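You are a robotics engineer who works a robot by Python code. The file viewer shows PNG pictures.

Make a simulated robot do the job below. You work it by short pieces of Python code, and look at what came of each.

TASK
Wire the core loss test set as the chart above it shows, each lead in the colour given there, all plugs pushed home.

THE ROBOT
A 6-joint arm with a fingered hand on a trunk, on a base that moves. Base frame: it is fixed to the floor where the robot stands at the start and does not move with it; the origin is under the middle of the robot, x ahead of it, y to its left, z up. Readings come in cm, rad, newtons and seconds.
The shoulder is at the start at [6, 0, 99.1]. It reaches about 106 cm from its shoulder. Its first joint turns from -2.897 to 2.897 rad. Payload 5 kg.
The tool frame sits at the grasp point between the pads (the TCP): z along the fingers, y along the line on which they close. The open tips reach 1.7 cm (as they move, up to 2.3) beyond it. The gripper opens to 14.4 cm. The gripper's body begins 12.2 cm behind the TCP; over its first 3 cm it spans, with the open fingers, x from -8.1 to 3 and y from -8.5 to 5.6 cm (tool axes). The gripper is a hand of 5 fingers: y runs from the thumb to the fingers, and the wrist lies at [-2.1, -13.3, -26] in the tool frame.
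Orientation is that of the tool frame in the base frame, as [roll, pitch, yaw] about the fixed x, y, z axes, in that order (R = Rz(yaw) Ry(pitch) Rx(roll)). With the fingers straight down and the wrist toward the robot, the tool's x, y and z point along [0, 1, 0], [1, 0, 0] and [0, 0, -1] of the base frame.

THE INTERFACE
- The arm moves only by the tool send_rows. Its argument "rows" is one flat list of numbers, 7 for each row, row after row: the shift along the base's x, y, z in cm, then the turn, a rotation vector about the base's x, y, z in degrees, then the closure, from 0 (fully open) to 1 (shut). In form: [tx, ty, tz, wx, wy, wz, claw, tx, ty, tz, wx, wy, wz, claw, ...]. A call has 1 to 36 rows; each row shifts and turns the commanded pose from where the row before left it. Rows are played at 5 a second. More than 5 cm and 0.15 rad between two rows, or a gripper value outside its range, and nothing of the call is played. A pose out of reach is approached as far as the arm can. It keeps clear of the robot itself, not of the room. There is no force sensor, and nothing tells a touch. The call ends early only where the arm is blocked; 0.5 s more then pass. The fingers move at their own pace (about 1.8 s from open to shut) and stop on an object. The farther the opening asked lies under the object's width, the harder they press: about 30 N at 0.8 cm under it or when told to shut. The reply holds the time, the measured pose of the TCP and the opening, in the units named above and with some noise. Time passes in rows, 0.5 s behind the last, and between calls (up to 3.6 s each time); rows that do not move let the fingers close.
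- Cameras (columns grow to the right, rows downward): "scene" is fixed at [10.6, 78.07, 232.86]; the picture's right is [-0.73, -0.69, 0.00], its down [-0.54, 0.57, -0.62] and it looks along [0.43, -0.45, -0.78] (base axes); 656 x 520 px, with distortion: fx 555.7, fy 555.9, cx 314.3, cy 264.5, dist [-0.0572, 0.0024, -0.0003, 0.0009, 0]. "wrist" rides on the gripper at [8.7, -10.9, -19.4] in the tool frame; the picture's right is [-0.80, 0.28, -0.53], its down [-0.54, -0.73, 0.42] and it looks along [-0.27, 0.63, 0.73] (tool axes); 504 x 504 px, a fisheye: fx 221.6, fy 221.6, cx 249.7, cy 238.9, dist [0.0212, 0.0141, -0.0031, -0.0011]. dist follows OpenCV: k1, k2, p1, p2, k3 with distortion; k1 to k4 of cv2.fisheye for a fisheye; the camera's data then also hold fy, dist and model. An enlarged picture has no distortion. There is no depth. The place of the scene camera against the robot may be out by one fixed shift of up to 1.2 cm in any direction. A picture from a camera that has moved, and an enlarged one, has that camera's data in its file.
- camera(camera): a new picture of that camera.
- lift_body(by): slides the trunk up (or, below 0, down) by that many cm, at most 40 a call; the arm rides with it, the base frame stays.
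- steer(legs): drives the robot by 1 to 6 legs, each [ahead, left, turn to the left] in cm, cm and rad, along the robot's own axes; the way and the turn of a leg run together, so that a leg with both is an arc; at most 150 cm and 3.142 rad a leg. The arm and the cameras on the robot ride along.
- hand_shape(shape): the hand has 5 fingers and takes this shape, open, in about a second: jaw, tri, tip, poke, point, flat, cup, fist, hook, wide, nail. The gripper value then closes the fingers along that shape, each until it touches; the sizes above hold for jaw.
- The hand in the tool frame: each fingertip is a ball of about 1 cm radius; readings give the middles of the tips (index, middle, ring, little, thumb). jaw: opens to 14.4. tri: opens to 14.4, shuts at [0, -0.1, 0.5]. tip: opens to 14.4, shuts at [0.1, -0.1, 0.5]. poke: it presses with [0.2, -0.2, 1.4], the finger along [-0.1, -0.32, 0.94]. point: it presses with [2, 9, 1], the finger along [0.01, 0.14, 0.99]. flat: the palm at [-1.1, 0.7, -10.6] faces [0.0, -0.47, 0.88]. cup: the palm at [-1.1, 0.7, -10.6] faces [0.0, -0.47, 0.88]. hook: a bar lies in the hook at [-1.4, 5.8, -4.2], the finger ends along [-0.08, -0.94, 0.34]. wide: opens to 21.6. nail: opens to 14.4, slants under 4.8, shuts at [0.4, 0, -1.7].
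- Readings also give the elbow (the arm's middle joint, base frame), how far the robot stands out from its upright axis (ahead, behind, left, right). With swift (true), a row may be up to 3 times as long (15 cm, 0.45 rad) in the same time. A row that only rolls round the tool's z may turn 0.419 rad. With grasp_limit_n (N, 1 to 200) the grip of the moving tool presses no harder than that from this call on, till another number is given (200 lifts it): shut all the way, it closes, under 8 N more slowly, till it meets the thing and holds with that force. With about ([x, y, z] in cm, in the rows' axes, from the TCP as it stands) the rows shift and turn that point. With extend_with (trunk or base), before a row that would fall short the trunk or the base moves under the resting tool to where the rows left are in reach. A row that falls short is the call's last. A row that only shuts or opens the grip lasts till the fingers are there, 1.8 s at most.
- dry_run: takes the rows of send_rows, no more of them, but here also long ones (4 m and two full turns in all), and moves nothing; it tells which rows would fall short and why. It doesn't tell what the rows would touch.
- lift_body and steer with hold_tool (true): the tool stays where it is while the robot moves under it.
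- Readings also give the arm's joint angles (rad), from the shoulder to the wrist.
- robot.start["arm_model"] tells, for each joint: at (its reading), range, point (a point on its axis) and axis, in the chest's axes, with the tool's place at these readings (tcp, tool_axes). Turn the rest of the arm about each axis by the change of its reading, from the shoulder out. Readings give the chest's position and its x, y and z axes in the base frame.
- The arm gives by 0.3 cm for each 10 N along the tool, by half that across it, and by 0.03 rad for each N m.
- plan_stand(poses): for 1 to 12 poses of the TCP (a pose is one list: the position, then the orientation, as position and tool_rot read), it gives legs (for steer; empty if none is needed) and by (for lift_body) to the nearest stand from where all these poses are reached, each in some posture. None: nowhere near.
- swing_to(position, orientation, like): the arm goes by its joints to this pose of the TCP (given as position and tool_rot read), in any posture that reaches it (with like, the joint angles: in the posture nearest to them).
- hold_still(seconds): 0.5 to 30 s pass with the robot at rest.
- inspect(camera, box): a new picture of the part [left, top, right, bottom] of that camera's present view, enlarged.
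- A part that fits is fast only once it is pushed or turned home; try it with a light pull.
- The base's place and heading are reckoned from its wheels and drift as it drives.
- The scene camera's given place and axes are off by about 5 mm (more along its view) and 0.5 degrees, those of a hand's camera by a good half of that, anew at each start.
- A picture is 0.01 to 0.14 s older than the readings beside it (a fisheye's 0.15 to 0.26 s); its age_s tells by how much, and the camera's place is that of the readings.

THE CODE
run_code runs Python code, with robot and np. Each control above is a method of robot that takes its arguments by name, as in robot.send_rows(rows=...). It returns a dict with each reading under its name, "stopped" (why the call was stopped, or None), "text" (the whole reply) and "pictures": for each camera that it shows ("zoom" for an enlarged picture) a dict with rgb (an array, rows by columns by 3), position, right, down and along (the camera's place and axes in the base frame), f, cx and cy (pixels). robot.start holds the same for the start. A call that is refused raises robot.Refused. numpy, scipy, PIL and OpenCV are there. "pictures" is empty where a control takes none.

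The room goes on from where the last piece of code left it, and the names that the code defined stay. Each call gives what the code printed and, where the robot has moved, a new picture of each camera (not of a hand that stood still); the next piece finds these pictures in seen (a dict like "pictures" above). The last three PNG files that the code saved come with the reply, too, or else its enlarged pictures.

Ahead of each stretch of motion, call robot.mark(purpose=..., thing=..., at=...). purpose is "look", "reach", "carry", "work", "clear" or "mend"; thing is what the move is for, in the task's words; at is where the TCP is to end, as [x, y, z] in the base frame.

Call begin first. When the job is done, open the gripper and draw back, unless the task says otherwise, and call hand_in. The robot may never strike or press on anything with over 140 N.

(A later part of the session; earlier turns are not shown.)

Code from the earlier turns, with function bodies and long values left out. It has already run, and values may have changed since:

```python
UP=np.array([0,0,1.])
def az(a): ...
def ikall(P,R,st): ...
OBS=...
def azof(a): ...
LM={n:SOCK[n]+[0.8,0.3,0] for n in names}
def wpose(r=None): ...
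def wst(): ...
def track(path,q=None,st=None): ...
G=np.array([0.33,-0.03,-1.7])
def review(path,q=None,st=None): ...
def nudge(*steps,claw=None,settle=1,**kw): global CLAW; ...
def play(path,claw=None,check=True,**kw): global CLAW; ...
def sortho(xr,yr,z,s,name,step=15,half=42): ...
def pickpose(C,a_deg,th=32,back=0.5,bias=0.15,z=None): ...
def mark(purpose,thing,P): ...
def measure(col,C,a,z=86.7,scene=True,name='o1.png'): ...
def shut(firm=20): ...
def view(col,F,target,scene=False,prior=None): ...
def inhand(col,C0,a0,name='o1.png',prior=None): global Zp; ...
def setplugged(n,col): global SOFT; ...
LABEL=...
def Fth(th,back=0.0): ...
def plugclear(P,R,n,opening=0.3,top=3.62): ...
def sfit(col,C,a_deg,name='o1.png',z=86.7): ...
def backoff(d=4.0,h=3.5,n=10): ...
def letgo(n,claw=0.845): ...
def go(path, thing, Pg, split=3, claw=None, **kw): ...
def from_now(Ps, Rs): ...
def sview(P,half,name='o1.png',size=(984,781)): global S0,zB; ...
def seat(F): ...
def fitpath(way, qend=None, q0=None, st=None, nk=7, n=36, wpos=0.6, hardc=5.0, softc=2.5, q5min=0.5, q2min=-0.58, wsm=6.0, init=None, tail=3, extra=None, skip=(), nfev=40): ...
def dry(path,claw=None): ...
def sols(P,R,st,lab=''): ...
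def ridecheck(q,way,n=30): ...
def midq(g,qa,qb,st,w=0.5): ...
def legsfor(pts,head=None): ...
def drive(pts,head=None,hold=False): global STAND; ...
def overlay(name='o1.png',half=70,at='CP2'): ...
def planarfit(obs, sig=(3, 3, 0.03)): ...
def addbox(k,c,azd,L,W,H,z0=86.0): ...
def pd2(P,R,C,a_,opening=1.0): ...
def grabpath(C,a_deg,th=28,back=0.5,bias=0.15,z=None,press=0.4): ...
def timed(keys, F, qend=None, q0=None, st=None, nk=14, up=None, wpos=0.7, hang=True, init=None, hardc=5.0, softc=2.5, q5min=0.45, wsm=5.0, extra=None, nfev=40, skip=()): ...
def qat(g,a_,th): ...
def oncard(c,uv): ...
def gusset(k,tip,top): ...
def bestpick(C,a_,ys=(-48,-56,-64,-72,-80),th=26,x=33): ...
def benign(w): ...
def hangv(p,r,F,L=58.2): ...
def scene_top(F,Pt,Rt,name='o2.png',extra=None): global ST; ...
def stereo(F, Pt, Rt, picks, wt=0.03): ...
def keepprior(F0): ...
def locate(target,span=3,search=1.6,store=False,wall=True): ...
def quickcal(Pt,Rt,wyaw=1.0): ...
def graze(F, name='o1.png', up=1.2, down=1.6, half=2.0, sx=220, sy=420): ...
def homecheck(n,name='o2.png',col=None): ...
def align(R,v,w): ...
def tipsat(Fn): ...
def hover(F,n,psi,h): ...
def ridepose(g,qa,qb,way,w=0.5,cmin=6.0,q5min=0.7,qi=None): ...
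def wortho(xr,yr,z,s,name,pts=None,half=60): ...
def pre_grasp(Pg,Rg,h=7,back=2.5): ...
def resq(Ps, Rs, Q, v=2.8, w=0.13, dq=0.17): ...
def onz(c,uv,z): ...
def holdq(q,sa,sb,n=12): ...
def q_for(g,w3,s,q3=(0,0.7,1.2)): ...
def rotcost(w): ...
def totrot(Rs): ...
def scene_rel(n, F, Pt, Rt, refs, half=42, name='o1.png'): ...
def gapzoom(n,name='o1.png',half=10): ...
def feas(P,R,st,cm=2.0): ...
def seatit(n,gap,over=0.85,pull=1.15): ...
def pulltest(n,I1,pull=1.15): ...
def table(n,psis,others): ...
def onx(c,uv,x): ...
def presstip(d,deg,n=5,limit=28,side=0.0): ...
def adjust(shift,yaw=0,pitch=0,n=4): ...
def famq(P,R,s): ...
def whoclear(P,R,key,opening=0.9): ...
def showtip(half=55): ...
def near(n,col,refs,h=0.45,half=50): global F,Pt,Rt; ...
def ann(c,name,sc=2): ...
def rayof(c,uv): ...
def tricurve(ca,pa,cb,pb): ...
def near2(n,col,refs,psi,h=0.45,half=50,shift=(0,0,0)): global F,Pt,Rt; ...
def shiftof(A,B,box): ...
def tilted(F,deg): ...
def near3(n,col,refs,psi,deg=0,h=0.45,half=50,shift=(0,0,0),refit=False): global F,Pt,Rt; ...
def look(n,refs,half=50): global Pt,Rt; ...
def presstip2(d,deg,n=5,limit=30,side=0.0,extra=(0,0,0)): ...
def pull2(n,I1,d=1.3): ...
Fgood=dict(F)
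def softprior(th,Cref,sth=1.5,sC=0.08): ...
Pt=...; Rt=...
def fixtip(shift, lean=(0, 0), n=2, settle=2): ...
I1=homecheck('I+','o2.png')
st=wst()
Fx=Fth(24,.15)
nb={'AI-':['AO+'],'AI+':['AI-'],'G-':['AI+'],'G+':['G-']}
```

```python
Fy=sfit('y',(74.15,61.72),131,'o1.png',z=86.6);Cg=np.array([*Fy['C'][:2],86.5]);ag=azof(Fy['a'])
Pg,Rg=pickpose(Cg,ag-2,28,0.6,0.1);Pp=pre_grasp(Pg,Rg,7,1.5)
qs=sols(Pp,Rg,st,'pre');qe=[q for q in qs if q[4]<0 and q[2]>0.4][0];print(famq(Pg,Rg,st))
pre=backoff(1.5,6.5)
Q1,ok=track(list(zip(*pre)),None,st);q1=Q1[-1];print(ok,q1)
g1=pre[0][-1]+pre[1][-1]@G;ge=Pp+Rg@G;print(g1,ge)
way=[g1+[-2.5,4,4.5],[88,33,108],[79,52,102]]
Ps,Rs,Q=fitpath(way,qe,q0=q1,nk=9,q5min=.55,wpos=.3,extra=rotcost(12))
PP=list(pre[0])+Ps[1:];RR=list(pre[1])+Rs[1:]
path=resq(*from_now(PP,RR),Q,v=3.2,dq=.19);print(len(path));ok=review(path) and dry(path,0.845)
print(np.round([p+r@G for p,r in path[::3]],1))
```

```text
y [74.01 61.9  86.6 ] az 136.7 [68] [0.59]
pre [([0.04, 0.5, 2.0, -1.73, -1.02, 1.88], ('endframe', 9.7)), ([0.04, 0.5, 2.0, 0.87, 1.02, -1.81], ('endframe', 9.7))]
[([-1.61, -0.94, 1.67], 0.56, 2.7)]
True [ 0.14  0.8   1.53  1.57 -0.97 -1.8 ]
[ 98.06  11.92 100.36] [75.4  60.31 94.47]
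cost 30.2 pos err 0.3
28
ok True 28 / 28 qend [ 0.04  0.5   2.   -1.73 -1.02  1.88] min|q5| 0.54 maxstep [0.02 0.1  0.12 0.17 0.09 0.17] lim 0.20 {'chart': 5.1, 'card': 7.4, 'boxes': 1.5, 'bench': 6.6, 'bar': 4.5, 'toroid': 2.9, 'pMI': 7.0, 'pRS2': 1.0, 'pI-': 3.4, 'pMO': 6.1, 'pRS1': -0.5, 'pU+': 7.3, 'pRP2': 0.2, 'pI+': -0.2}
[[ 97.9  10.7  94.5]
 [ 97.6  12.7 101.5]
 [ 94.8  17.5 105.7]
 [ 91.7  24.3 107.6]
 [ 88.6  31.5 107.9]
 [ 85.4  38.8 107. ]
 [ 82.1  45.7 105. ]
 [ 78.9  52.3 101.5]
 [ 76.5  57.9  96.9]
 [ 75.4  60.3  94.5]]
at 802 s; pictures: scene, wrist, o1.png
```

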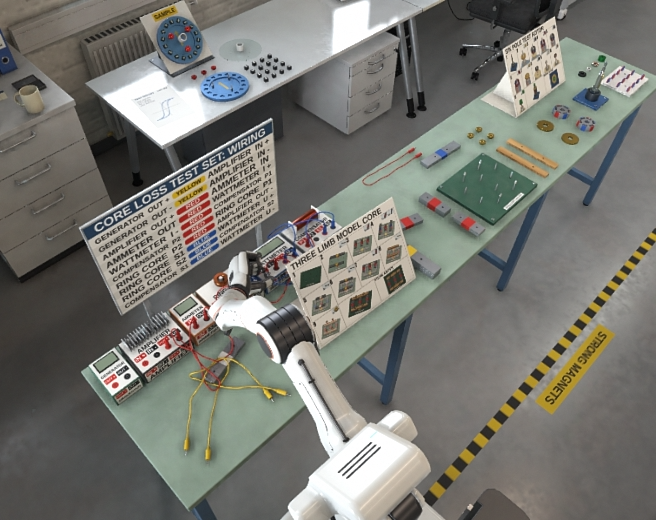

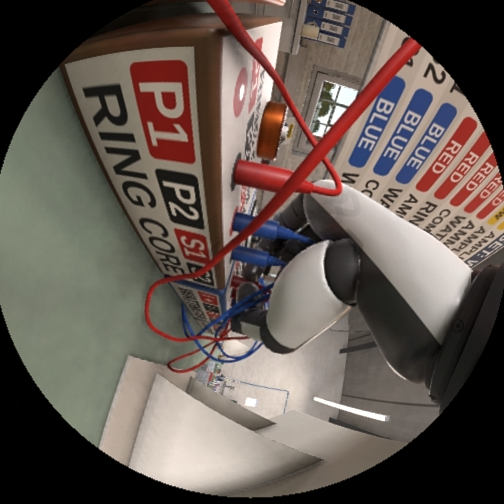

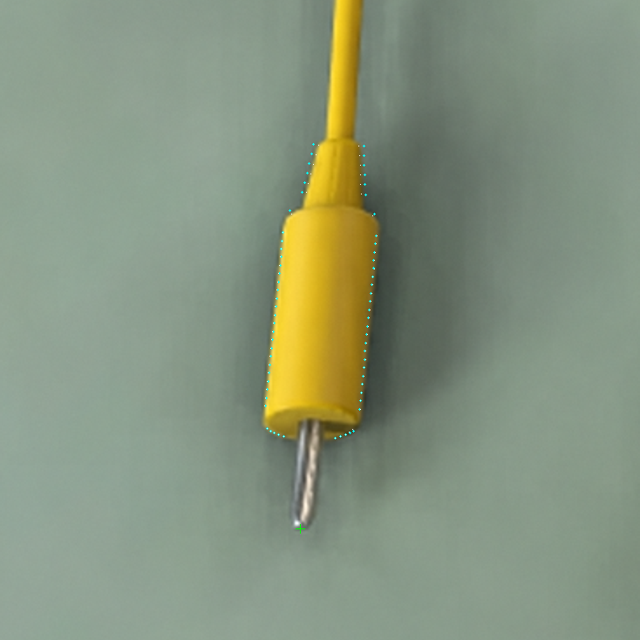

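```python
letgo('I+')
path=resq(*from_now(PP,RR),Q,v=3.0,dq=.19)
go(path,'plug of a yellow lead',Pg,claw=0.845)
Fm=measure('y',Cg,az(ag),86.5,scene=False,name='o1.png')
homecheck('I+','o2.png');sview(LM['RS2']+[-3,0,2],70,'o3.png')
```

```text
t 803.1 stop None pos [98.36, 14.23, 93.73] rot [2.989, 1.09, 1.341] w 2.36 tips [0.37, 2.23, -1.61] [0.25, -2.26, -1.85] q [ 0.17  0.91  1.5   1.47 -0.98 -1.67] st [ 19.87  44.09 116.14   0.06]
t 809.3 stop None pos [72.48, 64.6, 92.88] rot [-3.139, -0.488, 2.41] w 2.31 tips [0.37, 2.23, -1.61] [0.25, -2.26, -1.85] q [ 0.04  0.5   2.   -1.73 -1.02  1.88] st [ 19.78  44.22 116.1    0.06]
  err [ 0.01 -0.05 -0.02] [-2.  1. -4.] rows 29
y C [74.14 61.78 86.5 ] a [-0.73  0.69  0.  ] az 136.5 [37] [0.57]
at 809 s; pictures: scene, wrist, o1.png, o2.png, o3.png
```

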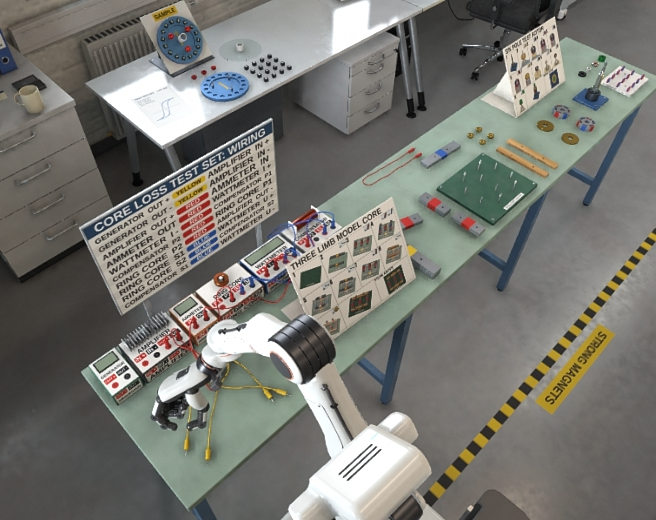

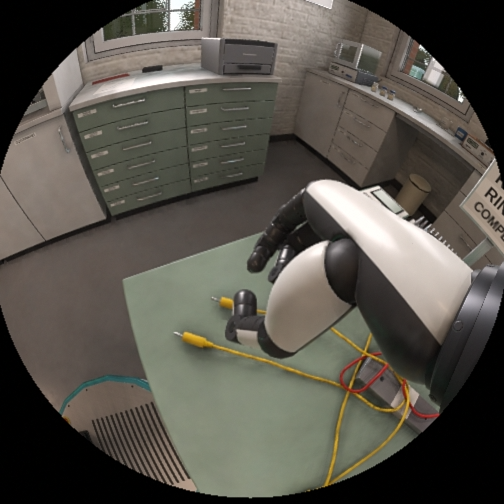

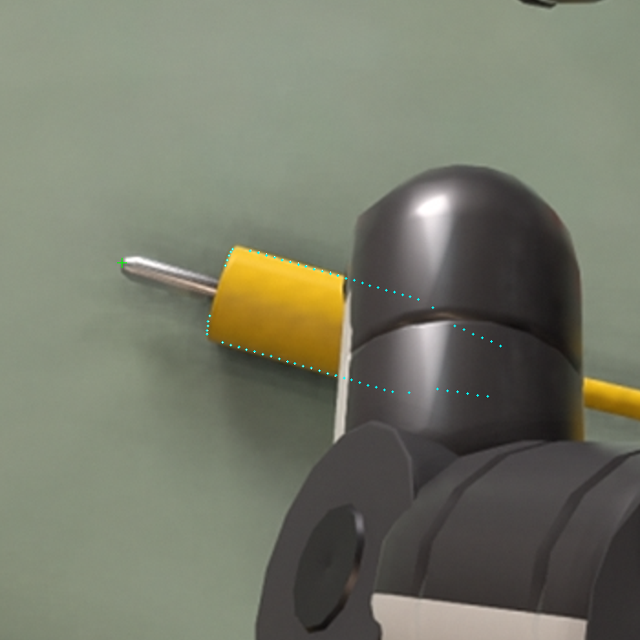

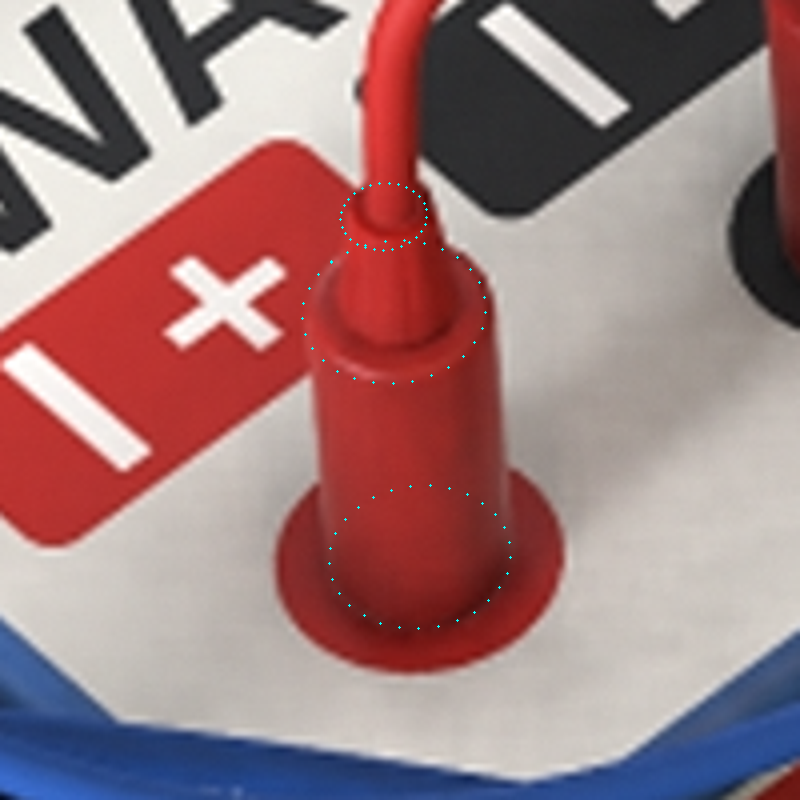

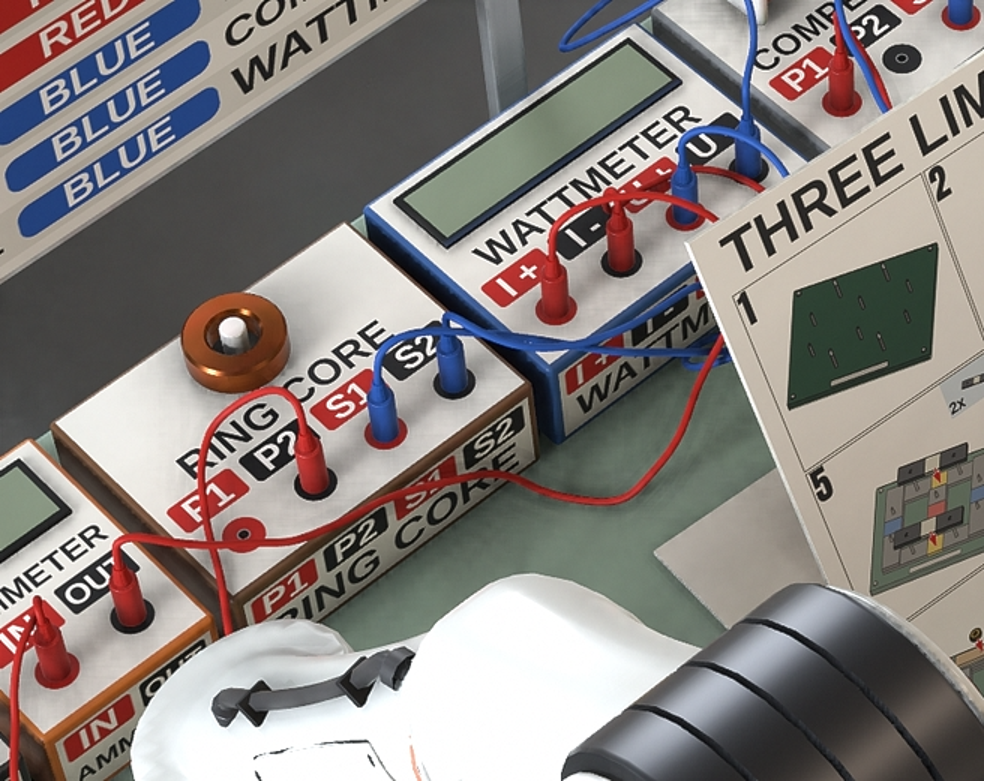

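```python
Cg=np.array([74.11,61.8,86.5])
path=grabpath(Cg,135.5,28,0.6,0.1,press=0.55);ok=review(path)
if ok:
    play(path,0.845);shut(15)
    mark('carry','yellow plug for '+LABEL['AI-'],hover(Fth(25,.1),'AI-',122,2.6)[0])
    nudge(*[[0,0,.8]]*4,claw=1.0)
    F=inhand('y',Fth(26,.15)['C'],Fth(26,.15)['a']);seat(F)
```

```text
ok True 7 / 7 qend [ 0.02  0.66  1.99 -1.62 -0.95  1.67] min|q5| 0.95 maxstep [0.01 0.03 0.   0.02 0.01 0.04] lim 0.57 {'bench': -0.2, 'bar': 7.2, 'leg': 6.1, 'endframe': 2.2, 'top': 1.8}
t 811.1 stop None pos [71.34, 65.68, 85.38] rot [3.138, -0.491, 2.435] w 2.37 tips [0.39, 2.13, -1.67] [0.37, -2.29, -1.82] q [ 0.02  0.66  1.99 -1.61 -0.96  1.67] st [ 19.74  44.21 116.11   0.06]
  err [-0.1   0.13  0.03] [ 4. -1.  4.] rows 7
t 811.9 stop None pos [71.37, 65.65, 85.38] rot [3.137, -0.489, 2.436] w 1.25 tips [0.49, 1.56, -1.59] [0.41, -1.69, -1.8] q [ 0.02  0.66  1.99 -1.61 -0.95  1.67] st [ 19.75  44.2  116.1    0.06]
t 812.9 stop None pos [71.34, 65.63, 85.33] rot [3.139, -0.489, 2.435] w 0.51 tips [0.67, 1.02, -1.5] [0.44, -1.56, -1.82] q [ 0.02  0.66  1.99 -1.61 -0.95  1.67] st [ 19.75  44.2  116.1    0.06]
t 814.2 stop None pos [71.39, 65.66, 88.62] rot [3.136, -0.491, 2.436] w 0.45 tips [0.55, 1.03, -1.58] [0.44, -1.56, -1.82] q [ 0.02  0.58  2.01 -1.66 -0.98  1.74] st [ 19.79  44.22 116.1    0.06]
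C [ 0.6  -0.18 -0.85] a [ 0.9  -0.06  0.44] theta 26.2 tip [ 3.06 -0.34  0.36] rms 0.26 {'side': 26, 'rel': 11, 'pin': 13, 'tip': 0, 'front': 18, 'frontp': 11, 'rear': 1, 'rearin': 9} [ 5.66 -2.08  1.9  -0.07]
tips along/perp (index, thumb) [-0.44, 0.63, -0.49, 0.8]
at 814 s; pictures: scene, wrist, o1.png
```

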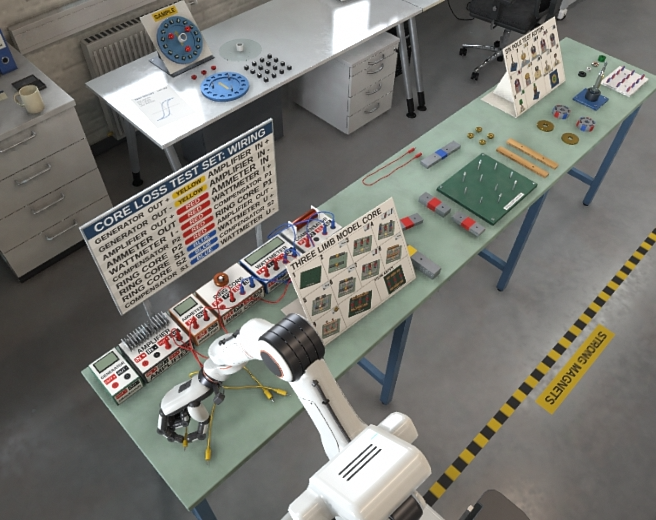

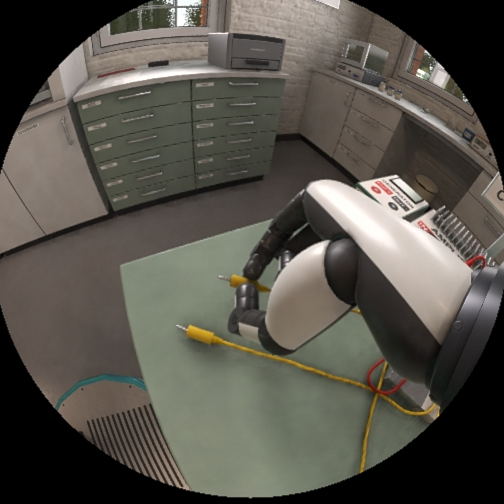

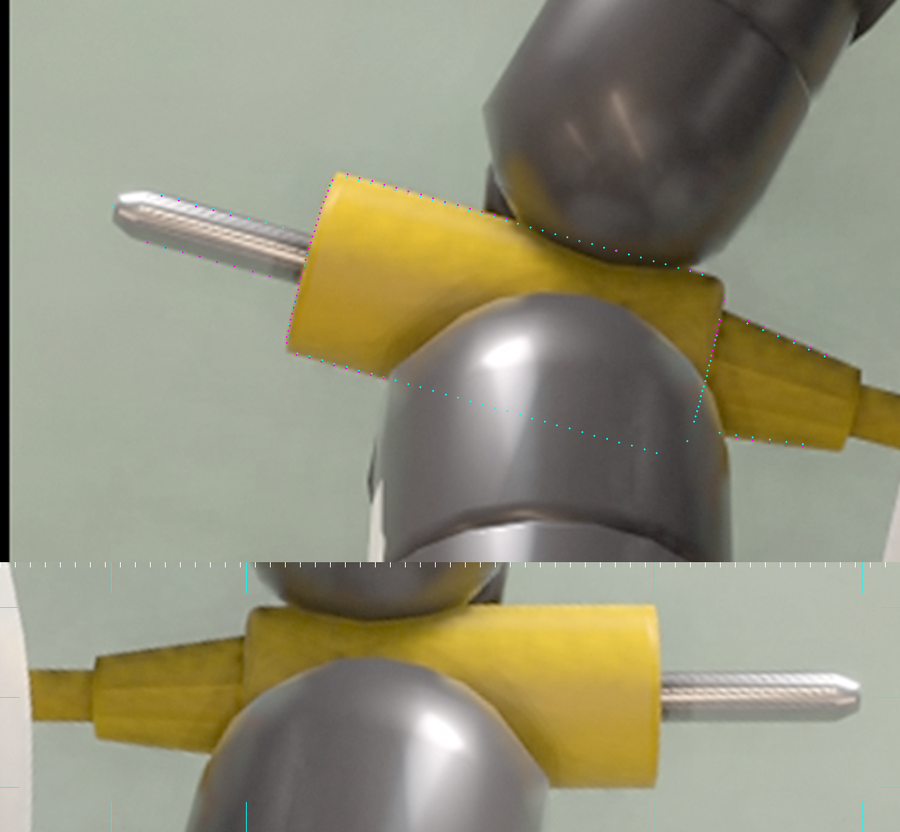

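```python
def carry(col,n,psi,way,h=2.8,last=(-2.5,1.8,4.0),run=True,wpos=.35):
    global F,Pt,Rt,Fgood,path
    st=wst();Fgood=dict(F);Ph,Rh=hover(tilted(F,-2.5),n,psi,h);qe=[q for q in ikall(Ph,Rh,st) if q[4]<0 and q[2]>.4][0];gh=Ph+Rh@G
    Ps,Rs,Q=fitpath(list(way)+[gh+last],qe,nk=9,q5min=.55,wpos=wpos,extra=rotcost(12))
    path=resq(*from_now(Ps,Rs),Q,v=2.8,dq=.18);print(len(path));ok=review(path) and dry(path,1.0)
    for p,r in path[::3]: print(np.round(p+r@G,1),np.round(r@F['a'],2),np.round(r[:,2],2))
    return ok
ok=carry('y','AI-',122,[[79,60.5,96.5],[88,58,102]])
```

```text
cost 20.8 pos err 0.2
23
ok True 23 / 23 qend [-0.39  0.69  1.84  1.21 -1.   -1.51] min|q5| 0.54 maxstep [0.03 0.08 0.06 0.17 0.09 0.17] lim 0.28 {'boxes': 5.0, 'bench': 3.3, 'sink': 5.0, 'pAO+': 2.5, 'pAO-': 5.6, 'endframe': 5.7, 'top': 5.3}
[74.6 61.4 90.5] [-0.75  0.66  0.01] [-0.31  0.33 -0.89]
[77.3 60.9 94.4] [-0.66  0.7  -0.26] [-0.    0.26 -0.97]
[80.7 60.1 97.8] [-0.52  0.7  -0.49] [ 0.25  0.14 -0.96]
[ 84.2  59.2 100.3] [-0.37  0.65 -0.66] [ 0.43  0.01 -0.9 ]
[ 88.4  57.8 102. ] [-0.23  0.57 -0.79] [ 0.55 -0.15 -0.82]
[ 92.7  56.1 102.8] [-0.11  0.43 -0.89] [ 0.61 -0.33 -0.72]
[ 96.9  54.  101.5] [-0.    0.21 -0.98] [ 0.6  -0.56 -0.57]
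[98.7 52.7 98.3] [ 0.02 -0.02 -1.  ] [ 0.51 -0.75 -0.41]
at 814 s; pictures: scene, wrist
```

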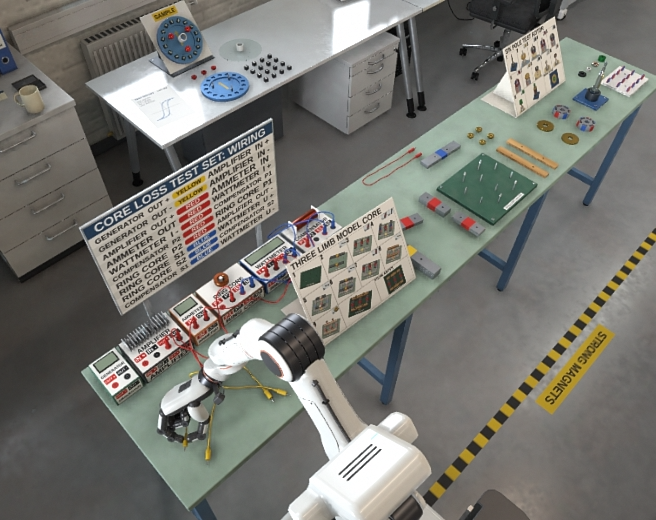

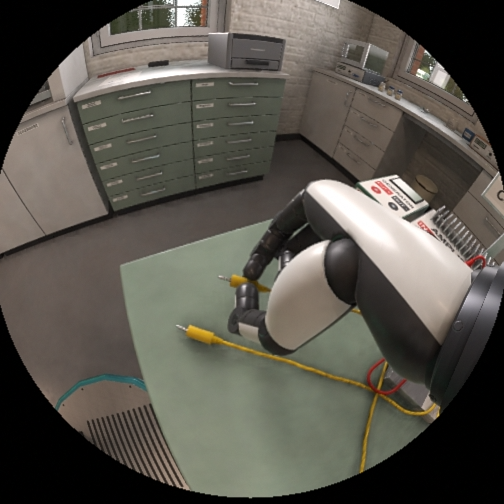

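```python
if ok:
    play(path+[path[-1]],1.0)
    F,Pt,Rt=view('y',F,'AI-',True)
    sview(LM['AI-']+[-8,0,0],80,'o3.png')
```

```text
t 819.4 stop None pos [97.68, 56.74, 97.54] rot [2.998, 1.153, 2.058] w 0.26 tips [0.5, 0.95, -1.48] [0.4, -1.42, -1.76] q [-0.39  0.7   1.84  1.22 -1.   -1.5 ] st [ 19.9   44.23 116.07   0.06]
  err [-0.02 -0.05 -0.24] [ 0. -1. -5.] rows 24
C [ 0.67 -0.16 -0.84] a [0.95 0.01 0.32] theta 18.6 tip [ 3.28 -0.12  0.04] rms 0.22 {'side': 23, 'rel': 10, 'pin': 15, 'tip': 0, 'front': 16, 'frontp': 11, 'rear': 1, 'rearin': 5} [ 5.35 -1.46  1.71 -0.03]
pnp ['AI-', 'AI+', 'G-', 'G+'] e 0.17 shift [-0.07  0.08  0.17]
tip-socket [-0.09  0.48  2.57] tilt 6.6
  along view -0.32 across 0.37 axis [ 0.01  0.11 -0.99]
at 820 s; pictures: scene, wrist, o1.png, o2.png, o3.png
```

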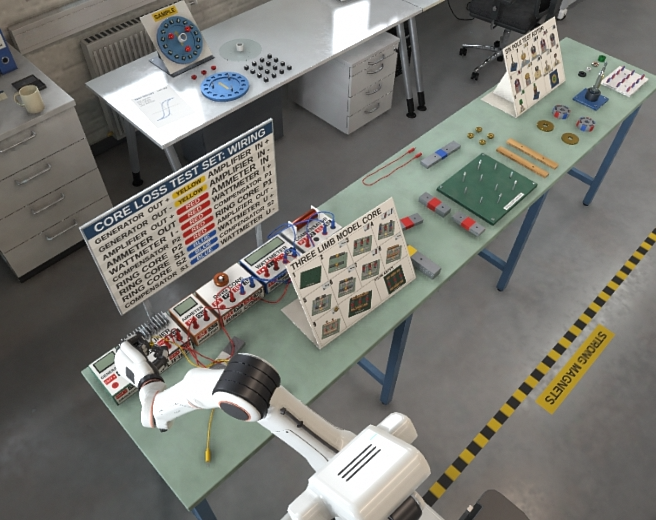

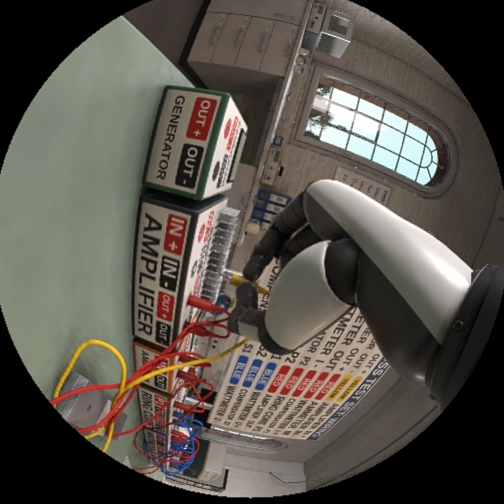

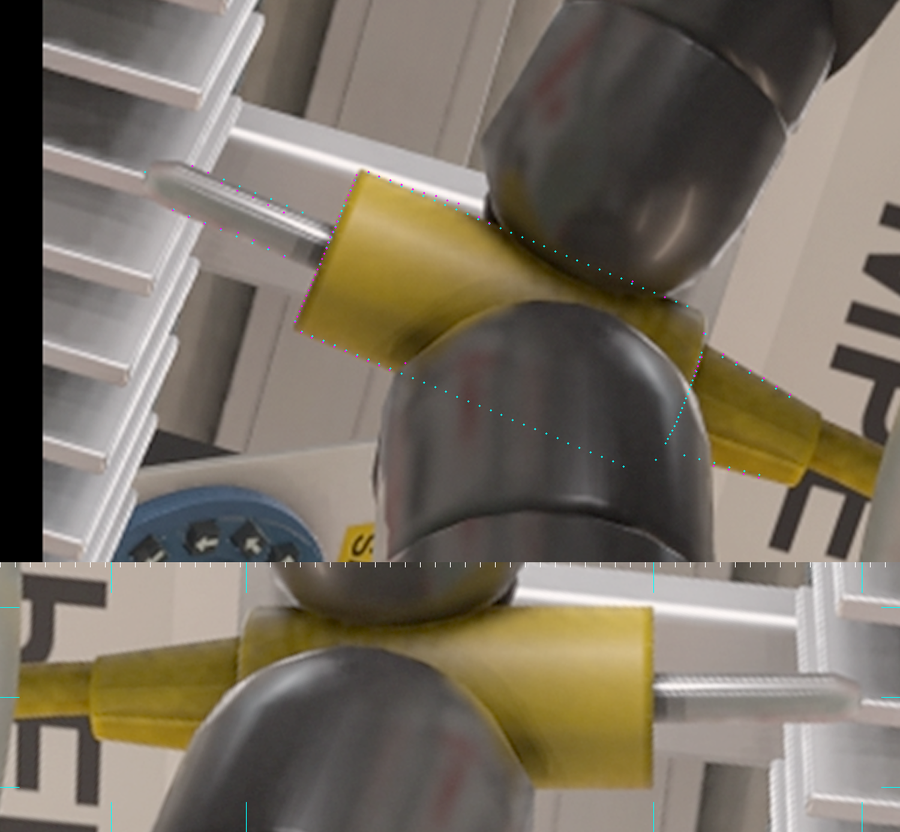

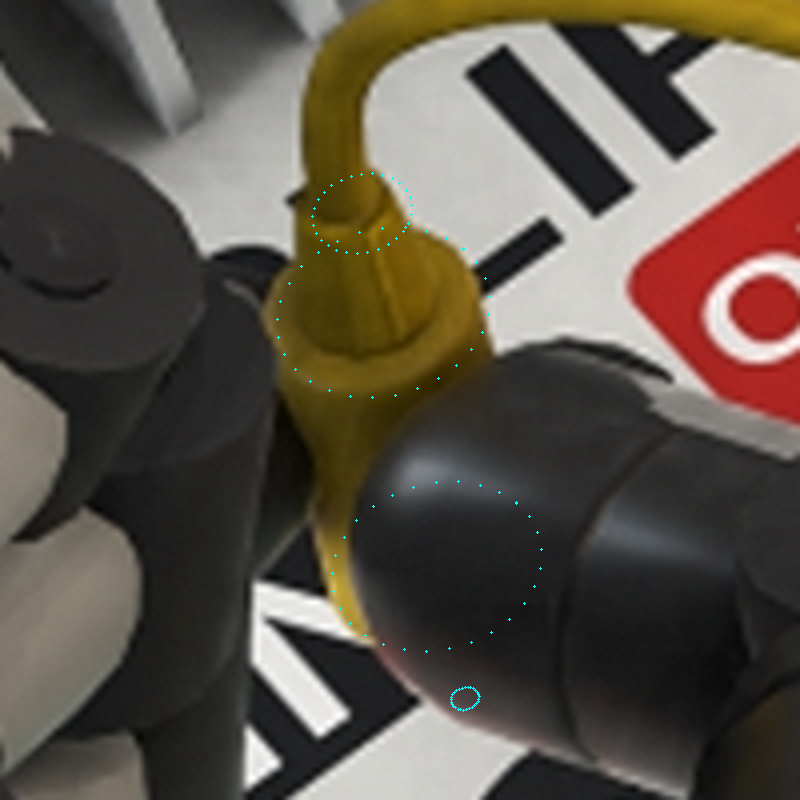

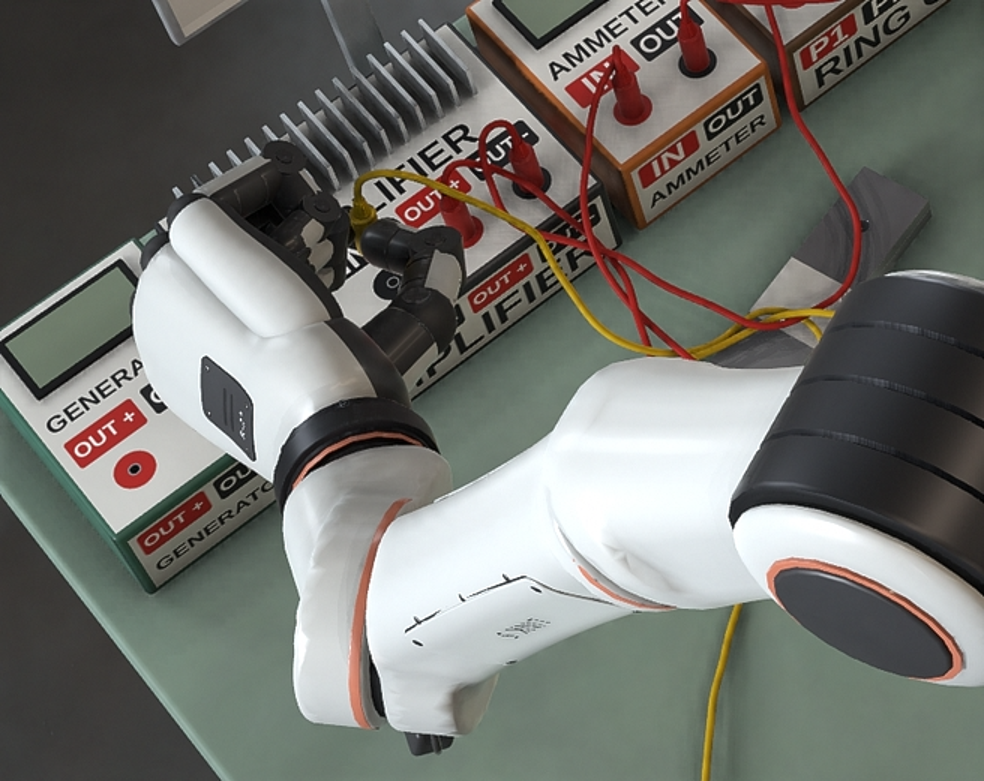

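```python
quickcal(Pt,Rt)
for psi in (118,122,126):
    P,R=hover(tilted(F,2.5),'AI-',psi,-1.35);print(psi,np.round(plugclear(P,R,'AO+'),2),whoclear(P,R,'boxes',.3)[:2],whoclear(P,R,'sink',2.2)[0],whoclear(P,R,'bench')[0])
Fn=near3('AI-','y',['G+'],120,2.5,0.45,refit=True)
```

```text
stand 13 [-0.06 -5.26 -0.1   0.    0.   -0.06] [ 21.23  43.76 115.98  -0.01]
118 [2.43 6.  ] [(0, 0.76), (1, 0.85)] (1, 1.1) (26, 4.66)
122 [2.32 6.  ] [(0, 0.76), (1, 0.85)] (1, 1.4) (26, 4.66)
126 [2.2 6. ] [(0, 0.76), (1, 0.85)] (1, 1.71) (26, 4.66)
t 821.0 stop None pos [97.84, 56.59, 95.54] rot [-3.105, 1.205, 2.197] w 0.26 tips [0.5, 0.95, -1.48] [0.4, -1.42, -1.76] q [-0.41  0.77  1.78  1.31 -1.04 -1.6 ] st [ 19.91  44.23 116.07   0.06]
  err [-0.03  0.11  0.07] [-1. -3.  4.] rows 7
C [ 0.7  -0.19 -0.83] a [ 0.95 -0.02  0.31] theta 18.0 tip [ 3.32 -0.25  0.02] rms 0.28 {'side': 29, 'rel': 10, 'pin': 15, 'tip': 0, 'front': 18, 'frontp': 11, 'rear': 1, 'rearin': 5} [ 4.73 -2.68  1.41  0.08]
tip-socket [-0.15  0.06  0.49] tilt 3.6
G+ [-0.01  0.09] 72 0.04
px/cm 150 right [-0.72 -0.69  0.  ]
picture right = world [-0.54 -0.84  0.01]
at 821 s; pictures: scene, wrist, o1.png, o2.png
```

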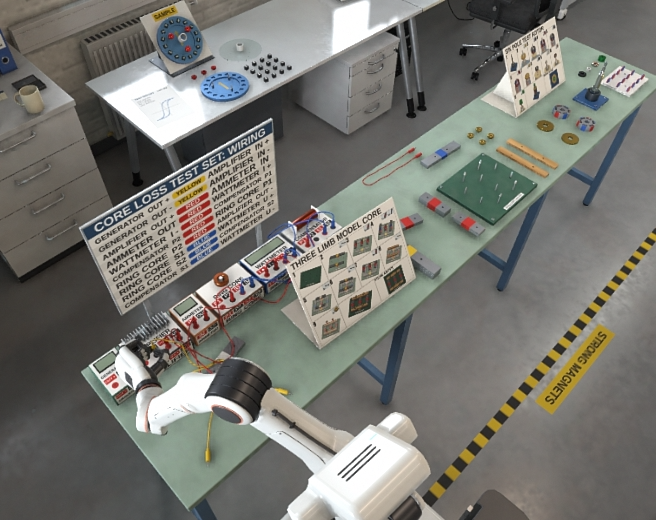

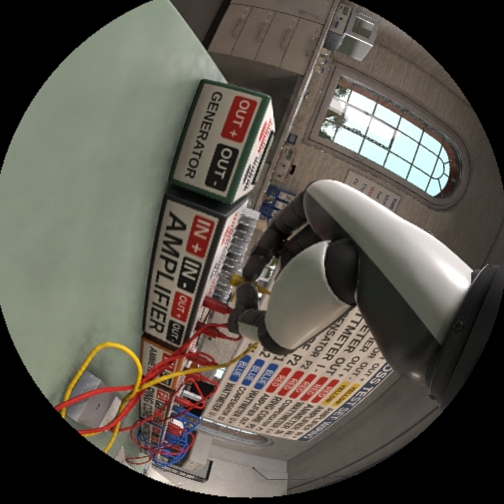

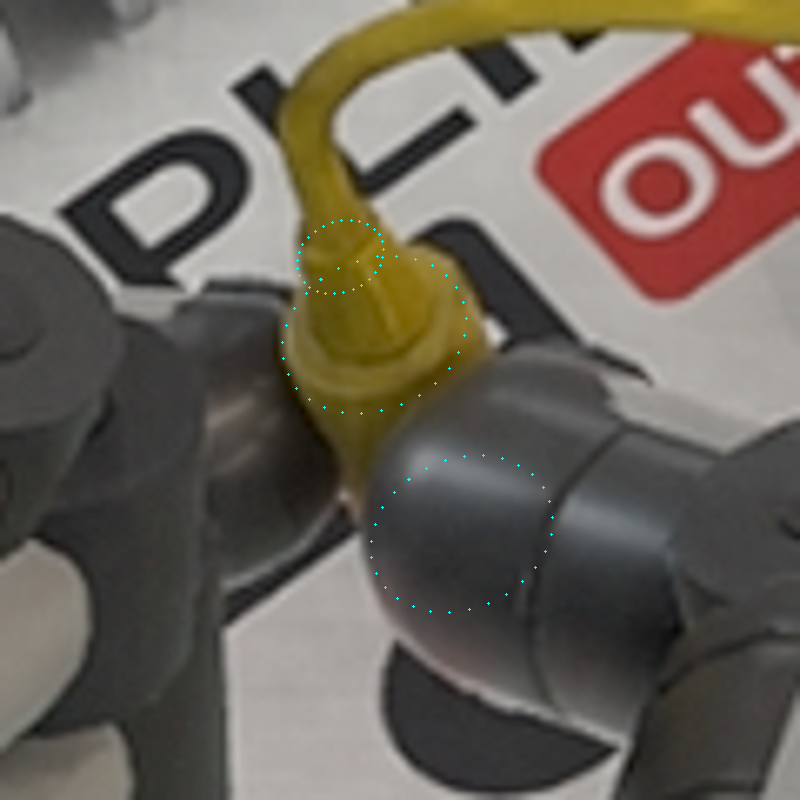

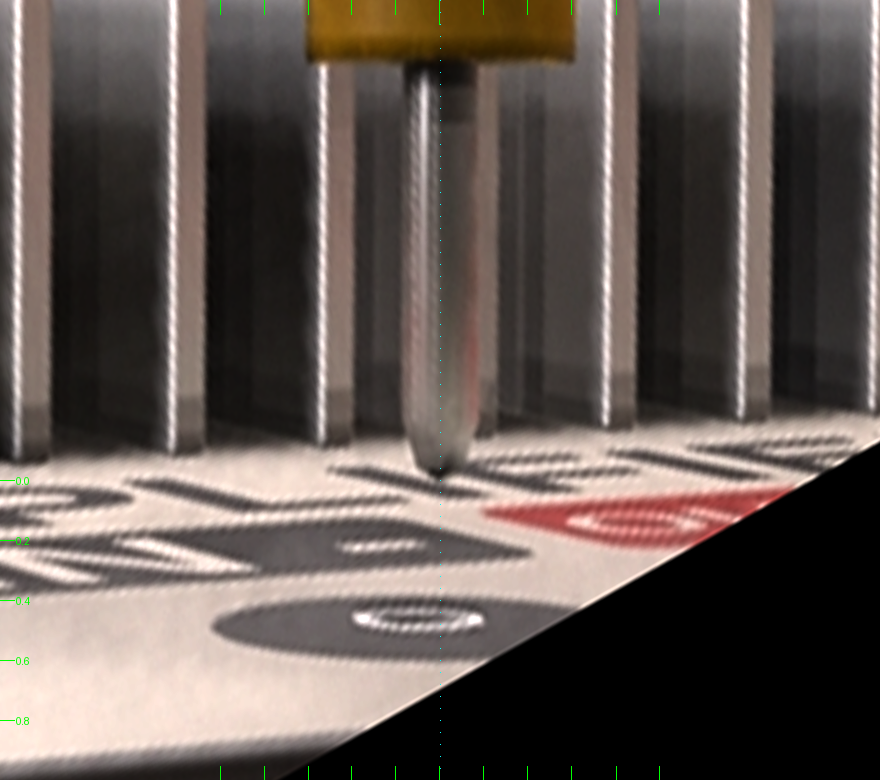

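```python
print(Rt@F['a'])
mark('work','yellow plug into '+LABEL['AI-'],wpose()[0]-UP*1.9)
nudge([0.18,0.0,-.17],[0,0,-.24],[0,0,-.28],[0,0,-.28],[0,0,-.28],claw=1.0,settle=2)
graze(F,'o1.png',up=2.2,down=0.3,sy=300);homecheck('AI-','o2.png')
```

```text
[-0.06  0.03 -1.  ]
t 822.7 stop None pos [98.03, 56.56, 94.46] rot [-3.104, 1.208, 2.199] w 0.26 tips [0.5, 0.95, -1.48] [0.35, -1.54, -1.83] q [-0.41  0.8   1.76  1.3  -1.05 -1.58] st [ 19.86  44.22 116.07   0.06]
picture right = world [-0.54 -0.84  0.01]
at 823 s; pictures: scene, wrist, o1.png, o2.png
```

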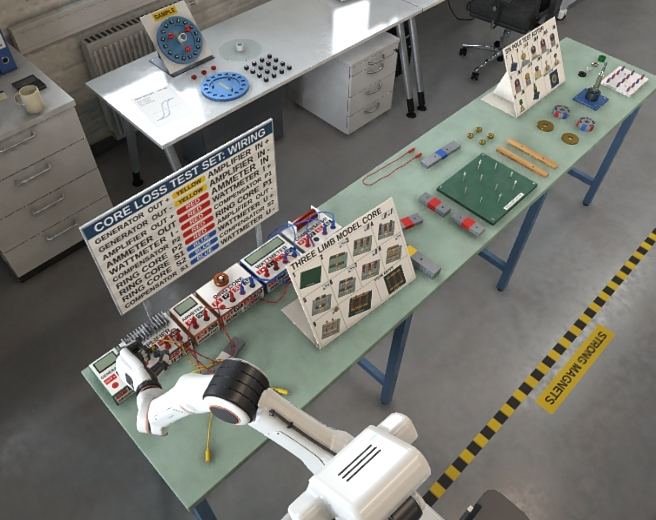

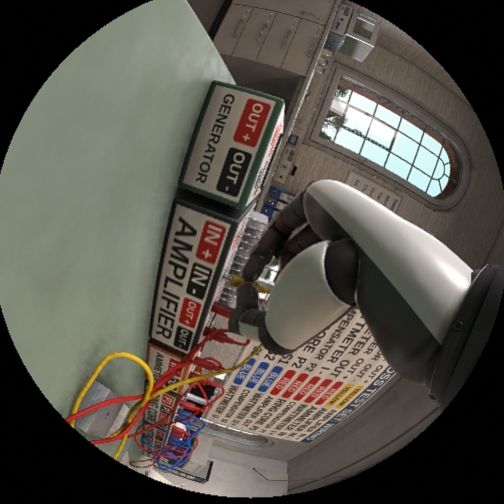

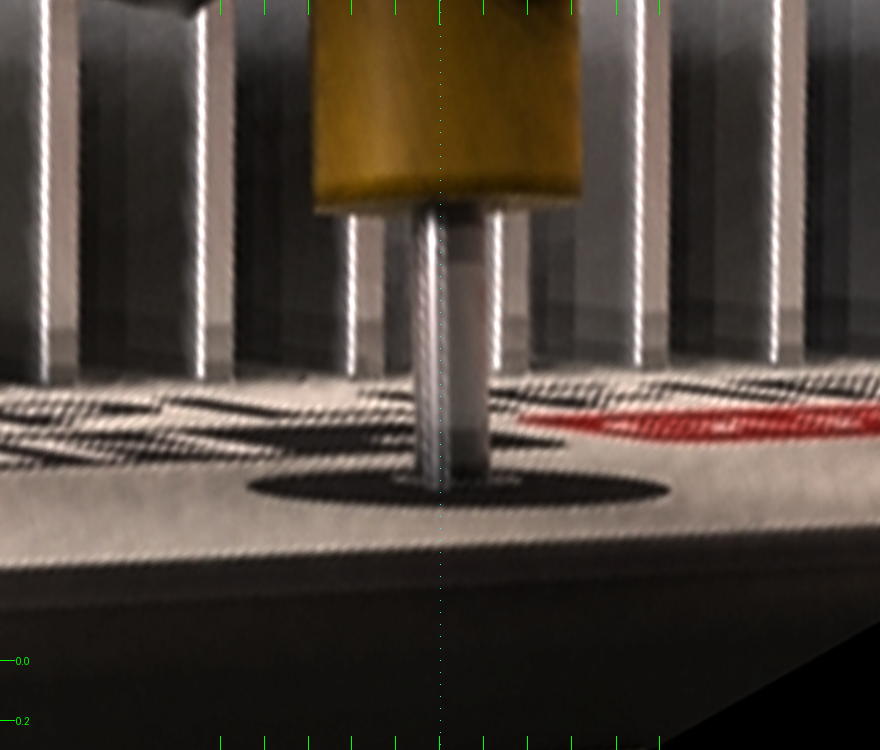

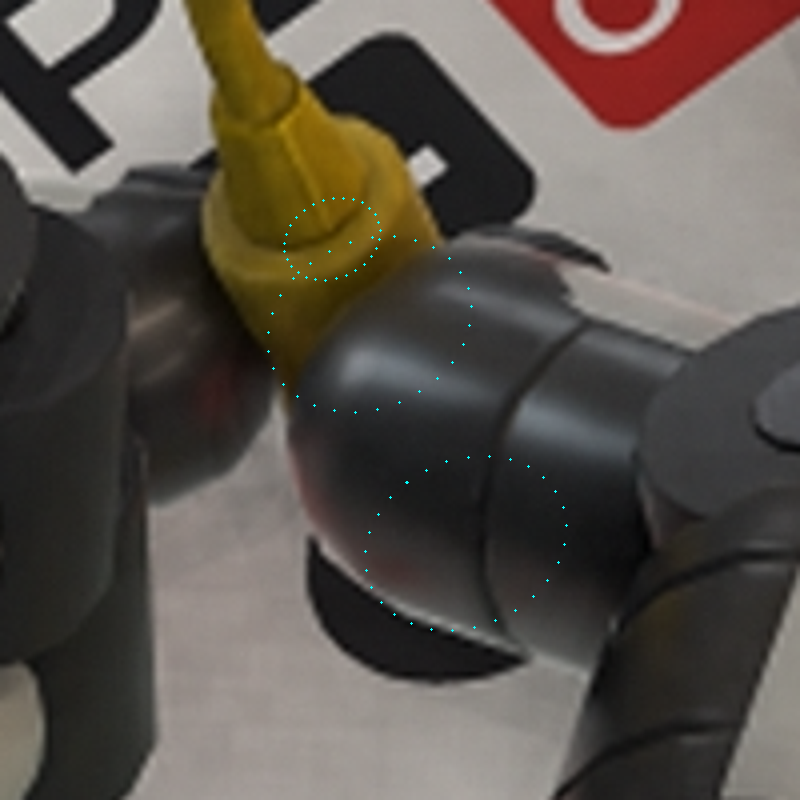

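```python
presstip2(0.93+0.95,0.01,side=-0.06,extra=(-0.27,0.04,0))
I1=homecheck('AI-','o2.png');graze(F,'o1.png',up=2.6,down=0.0,sy=300)
```

```text
t 824.5 stop None pos [97.77, 56.64, 93.28] rot [-3.13, 1.21, 2.175] w 0.16 tips [0.5, 0.95, -1.48] [0.12, -1.41, -1.81] q [-0.41  0.82  1.76  1.28 -1.07 -1.54] st [ 19.81  44.23 116.2    0.06]
picture right = world [-0.54 -0.84  0.  ]
at 825 s; pictures: scene, wrist, o2.png, o1.png
```

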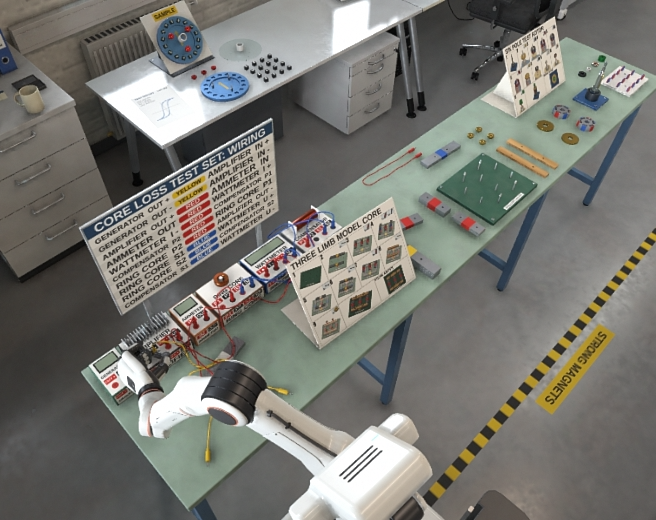

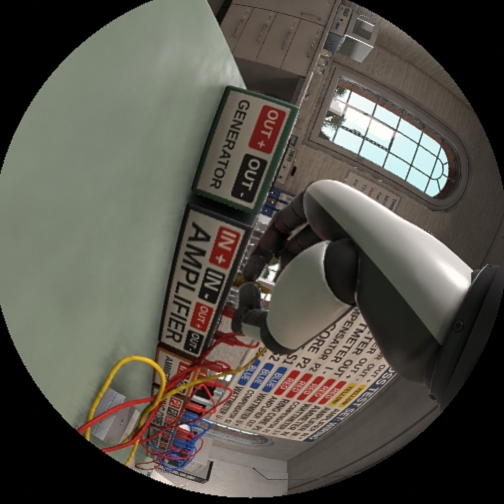

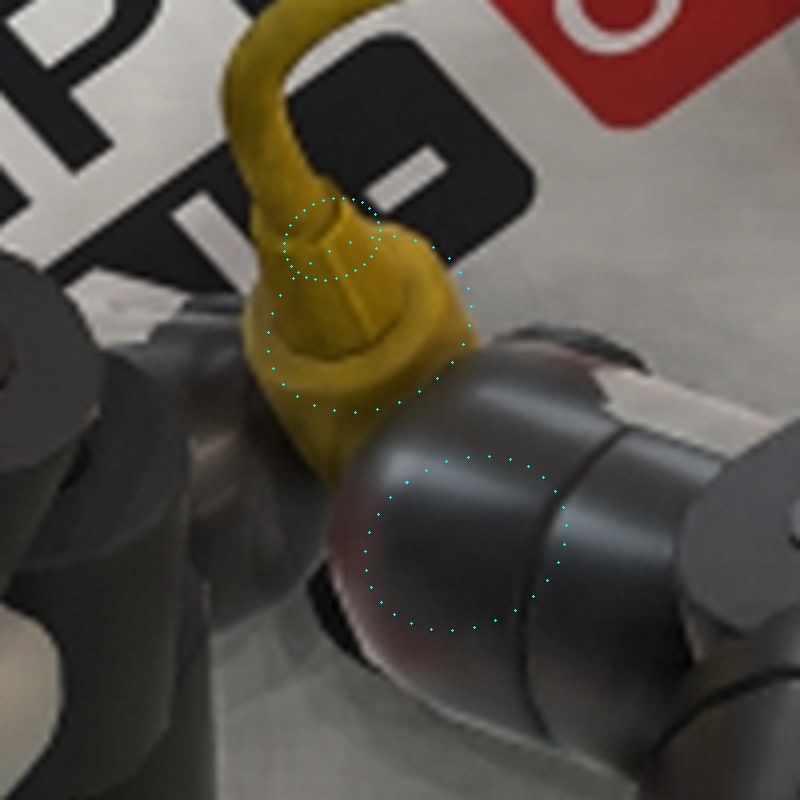

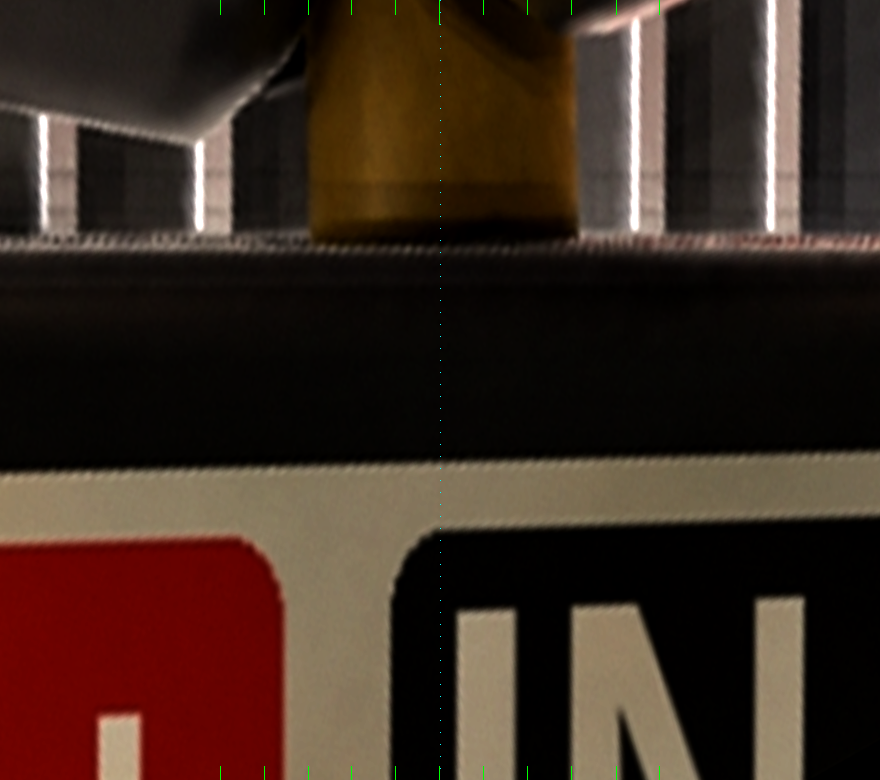

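```python
pull2('AI-',I1,1.4)
sortho((58,100),(24,74),86.3,20,'o3.png')
```

```text
t 825.3 stop None pos [97.75, 56.59, 93.5] rot [-3.104, 1.203, 2.198] w 0.15 tips [0.57, 1.05, -1.58] [0.29, -1.38, -1.77] q [-0.41  0.81  1.77  1.29 -1.06 -1.56] st [ 19.96  44.31 116.01   0.06]
rose 0.22
picture right = world [-0.54 -0.84  0.01]
at 825 s; pictures: scene, wrist, o2.png, o1.png, o3.png
```

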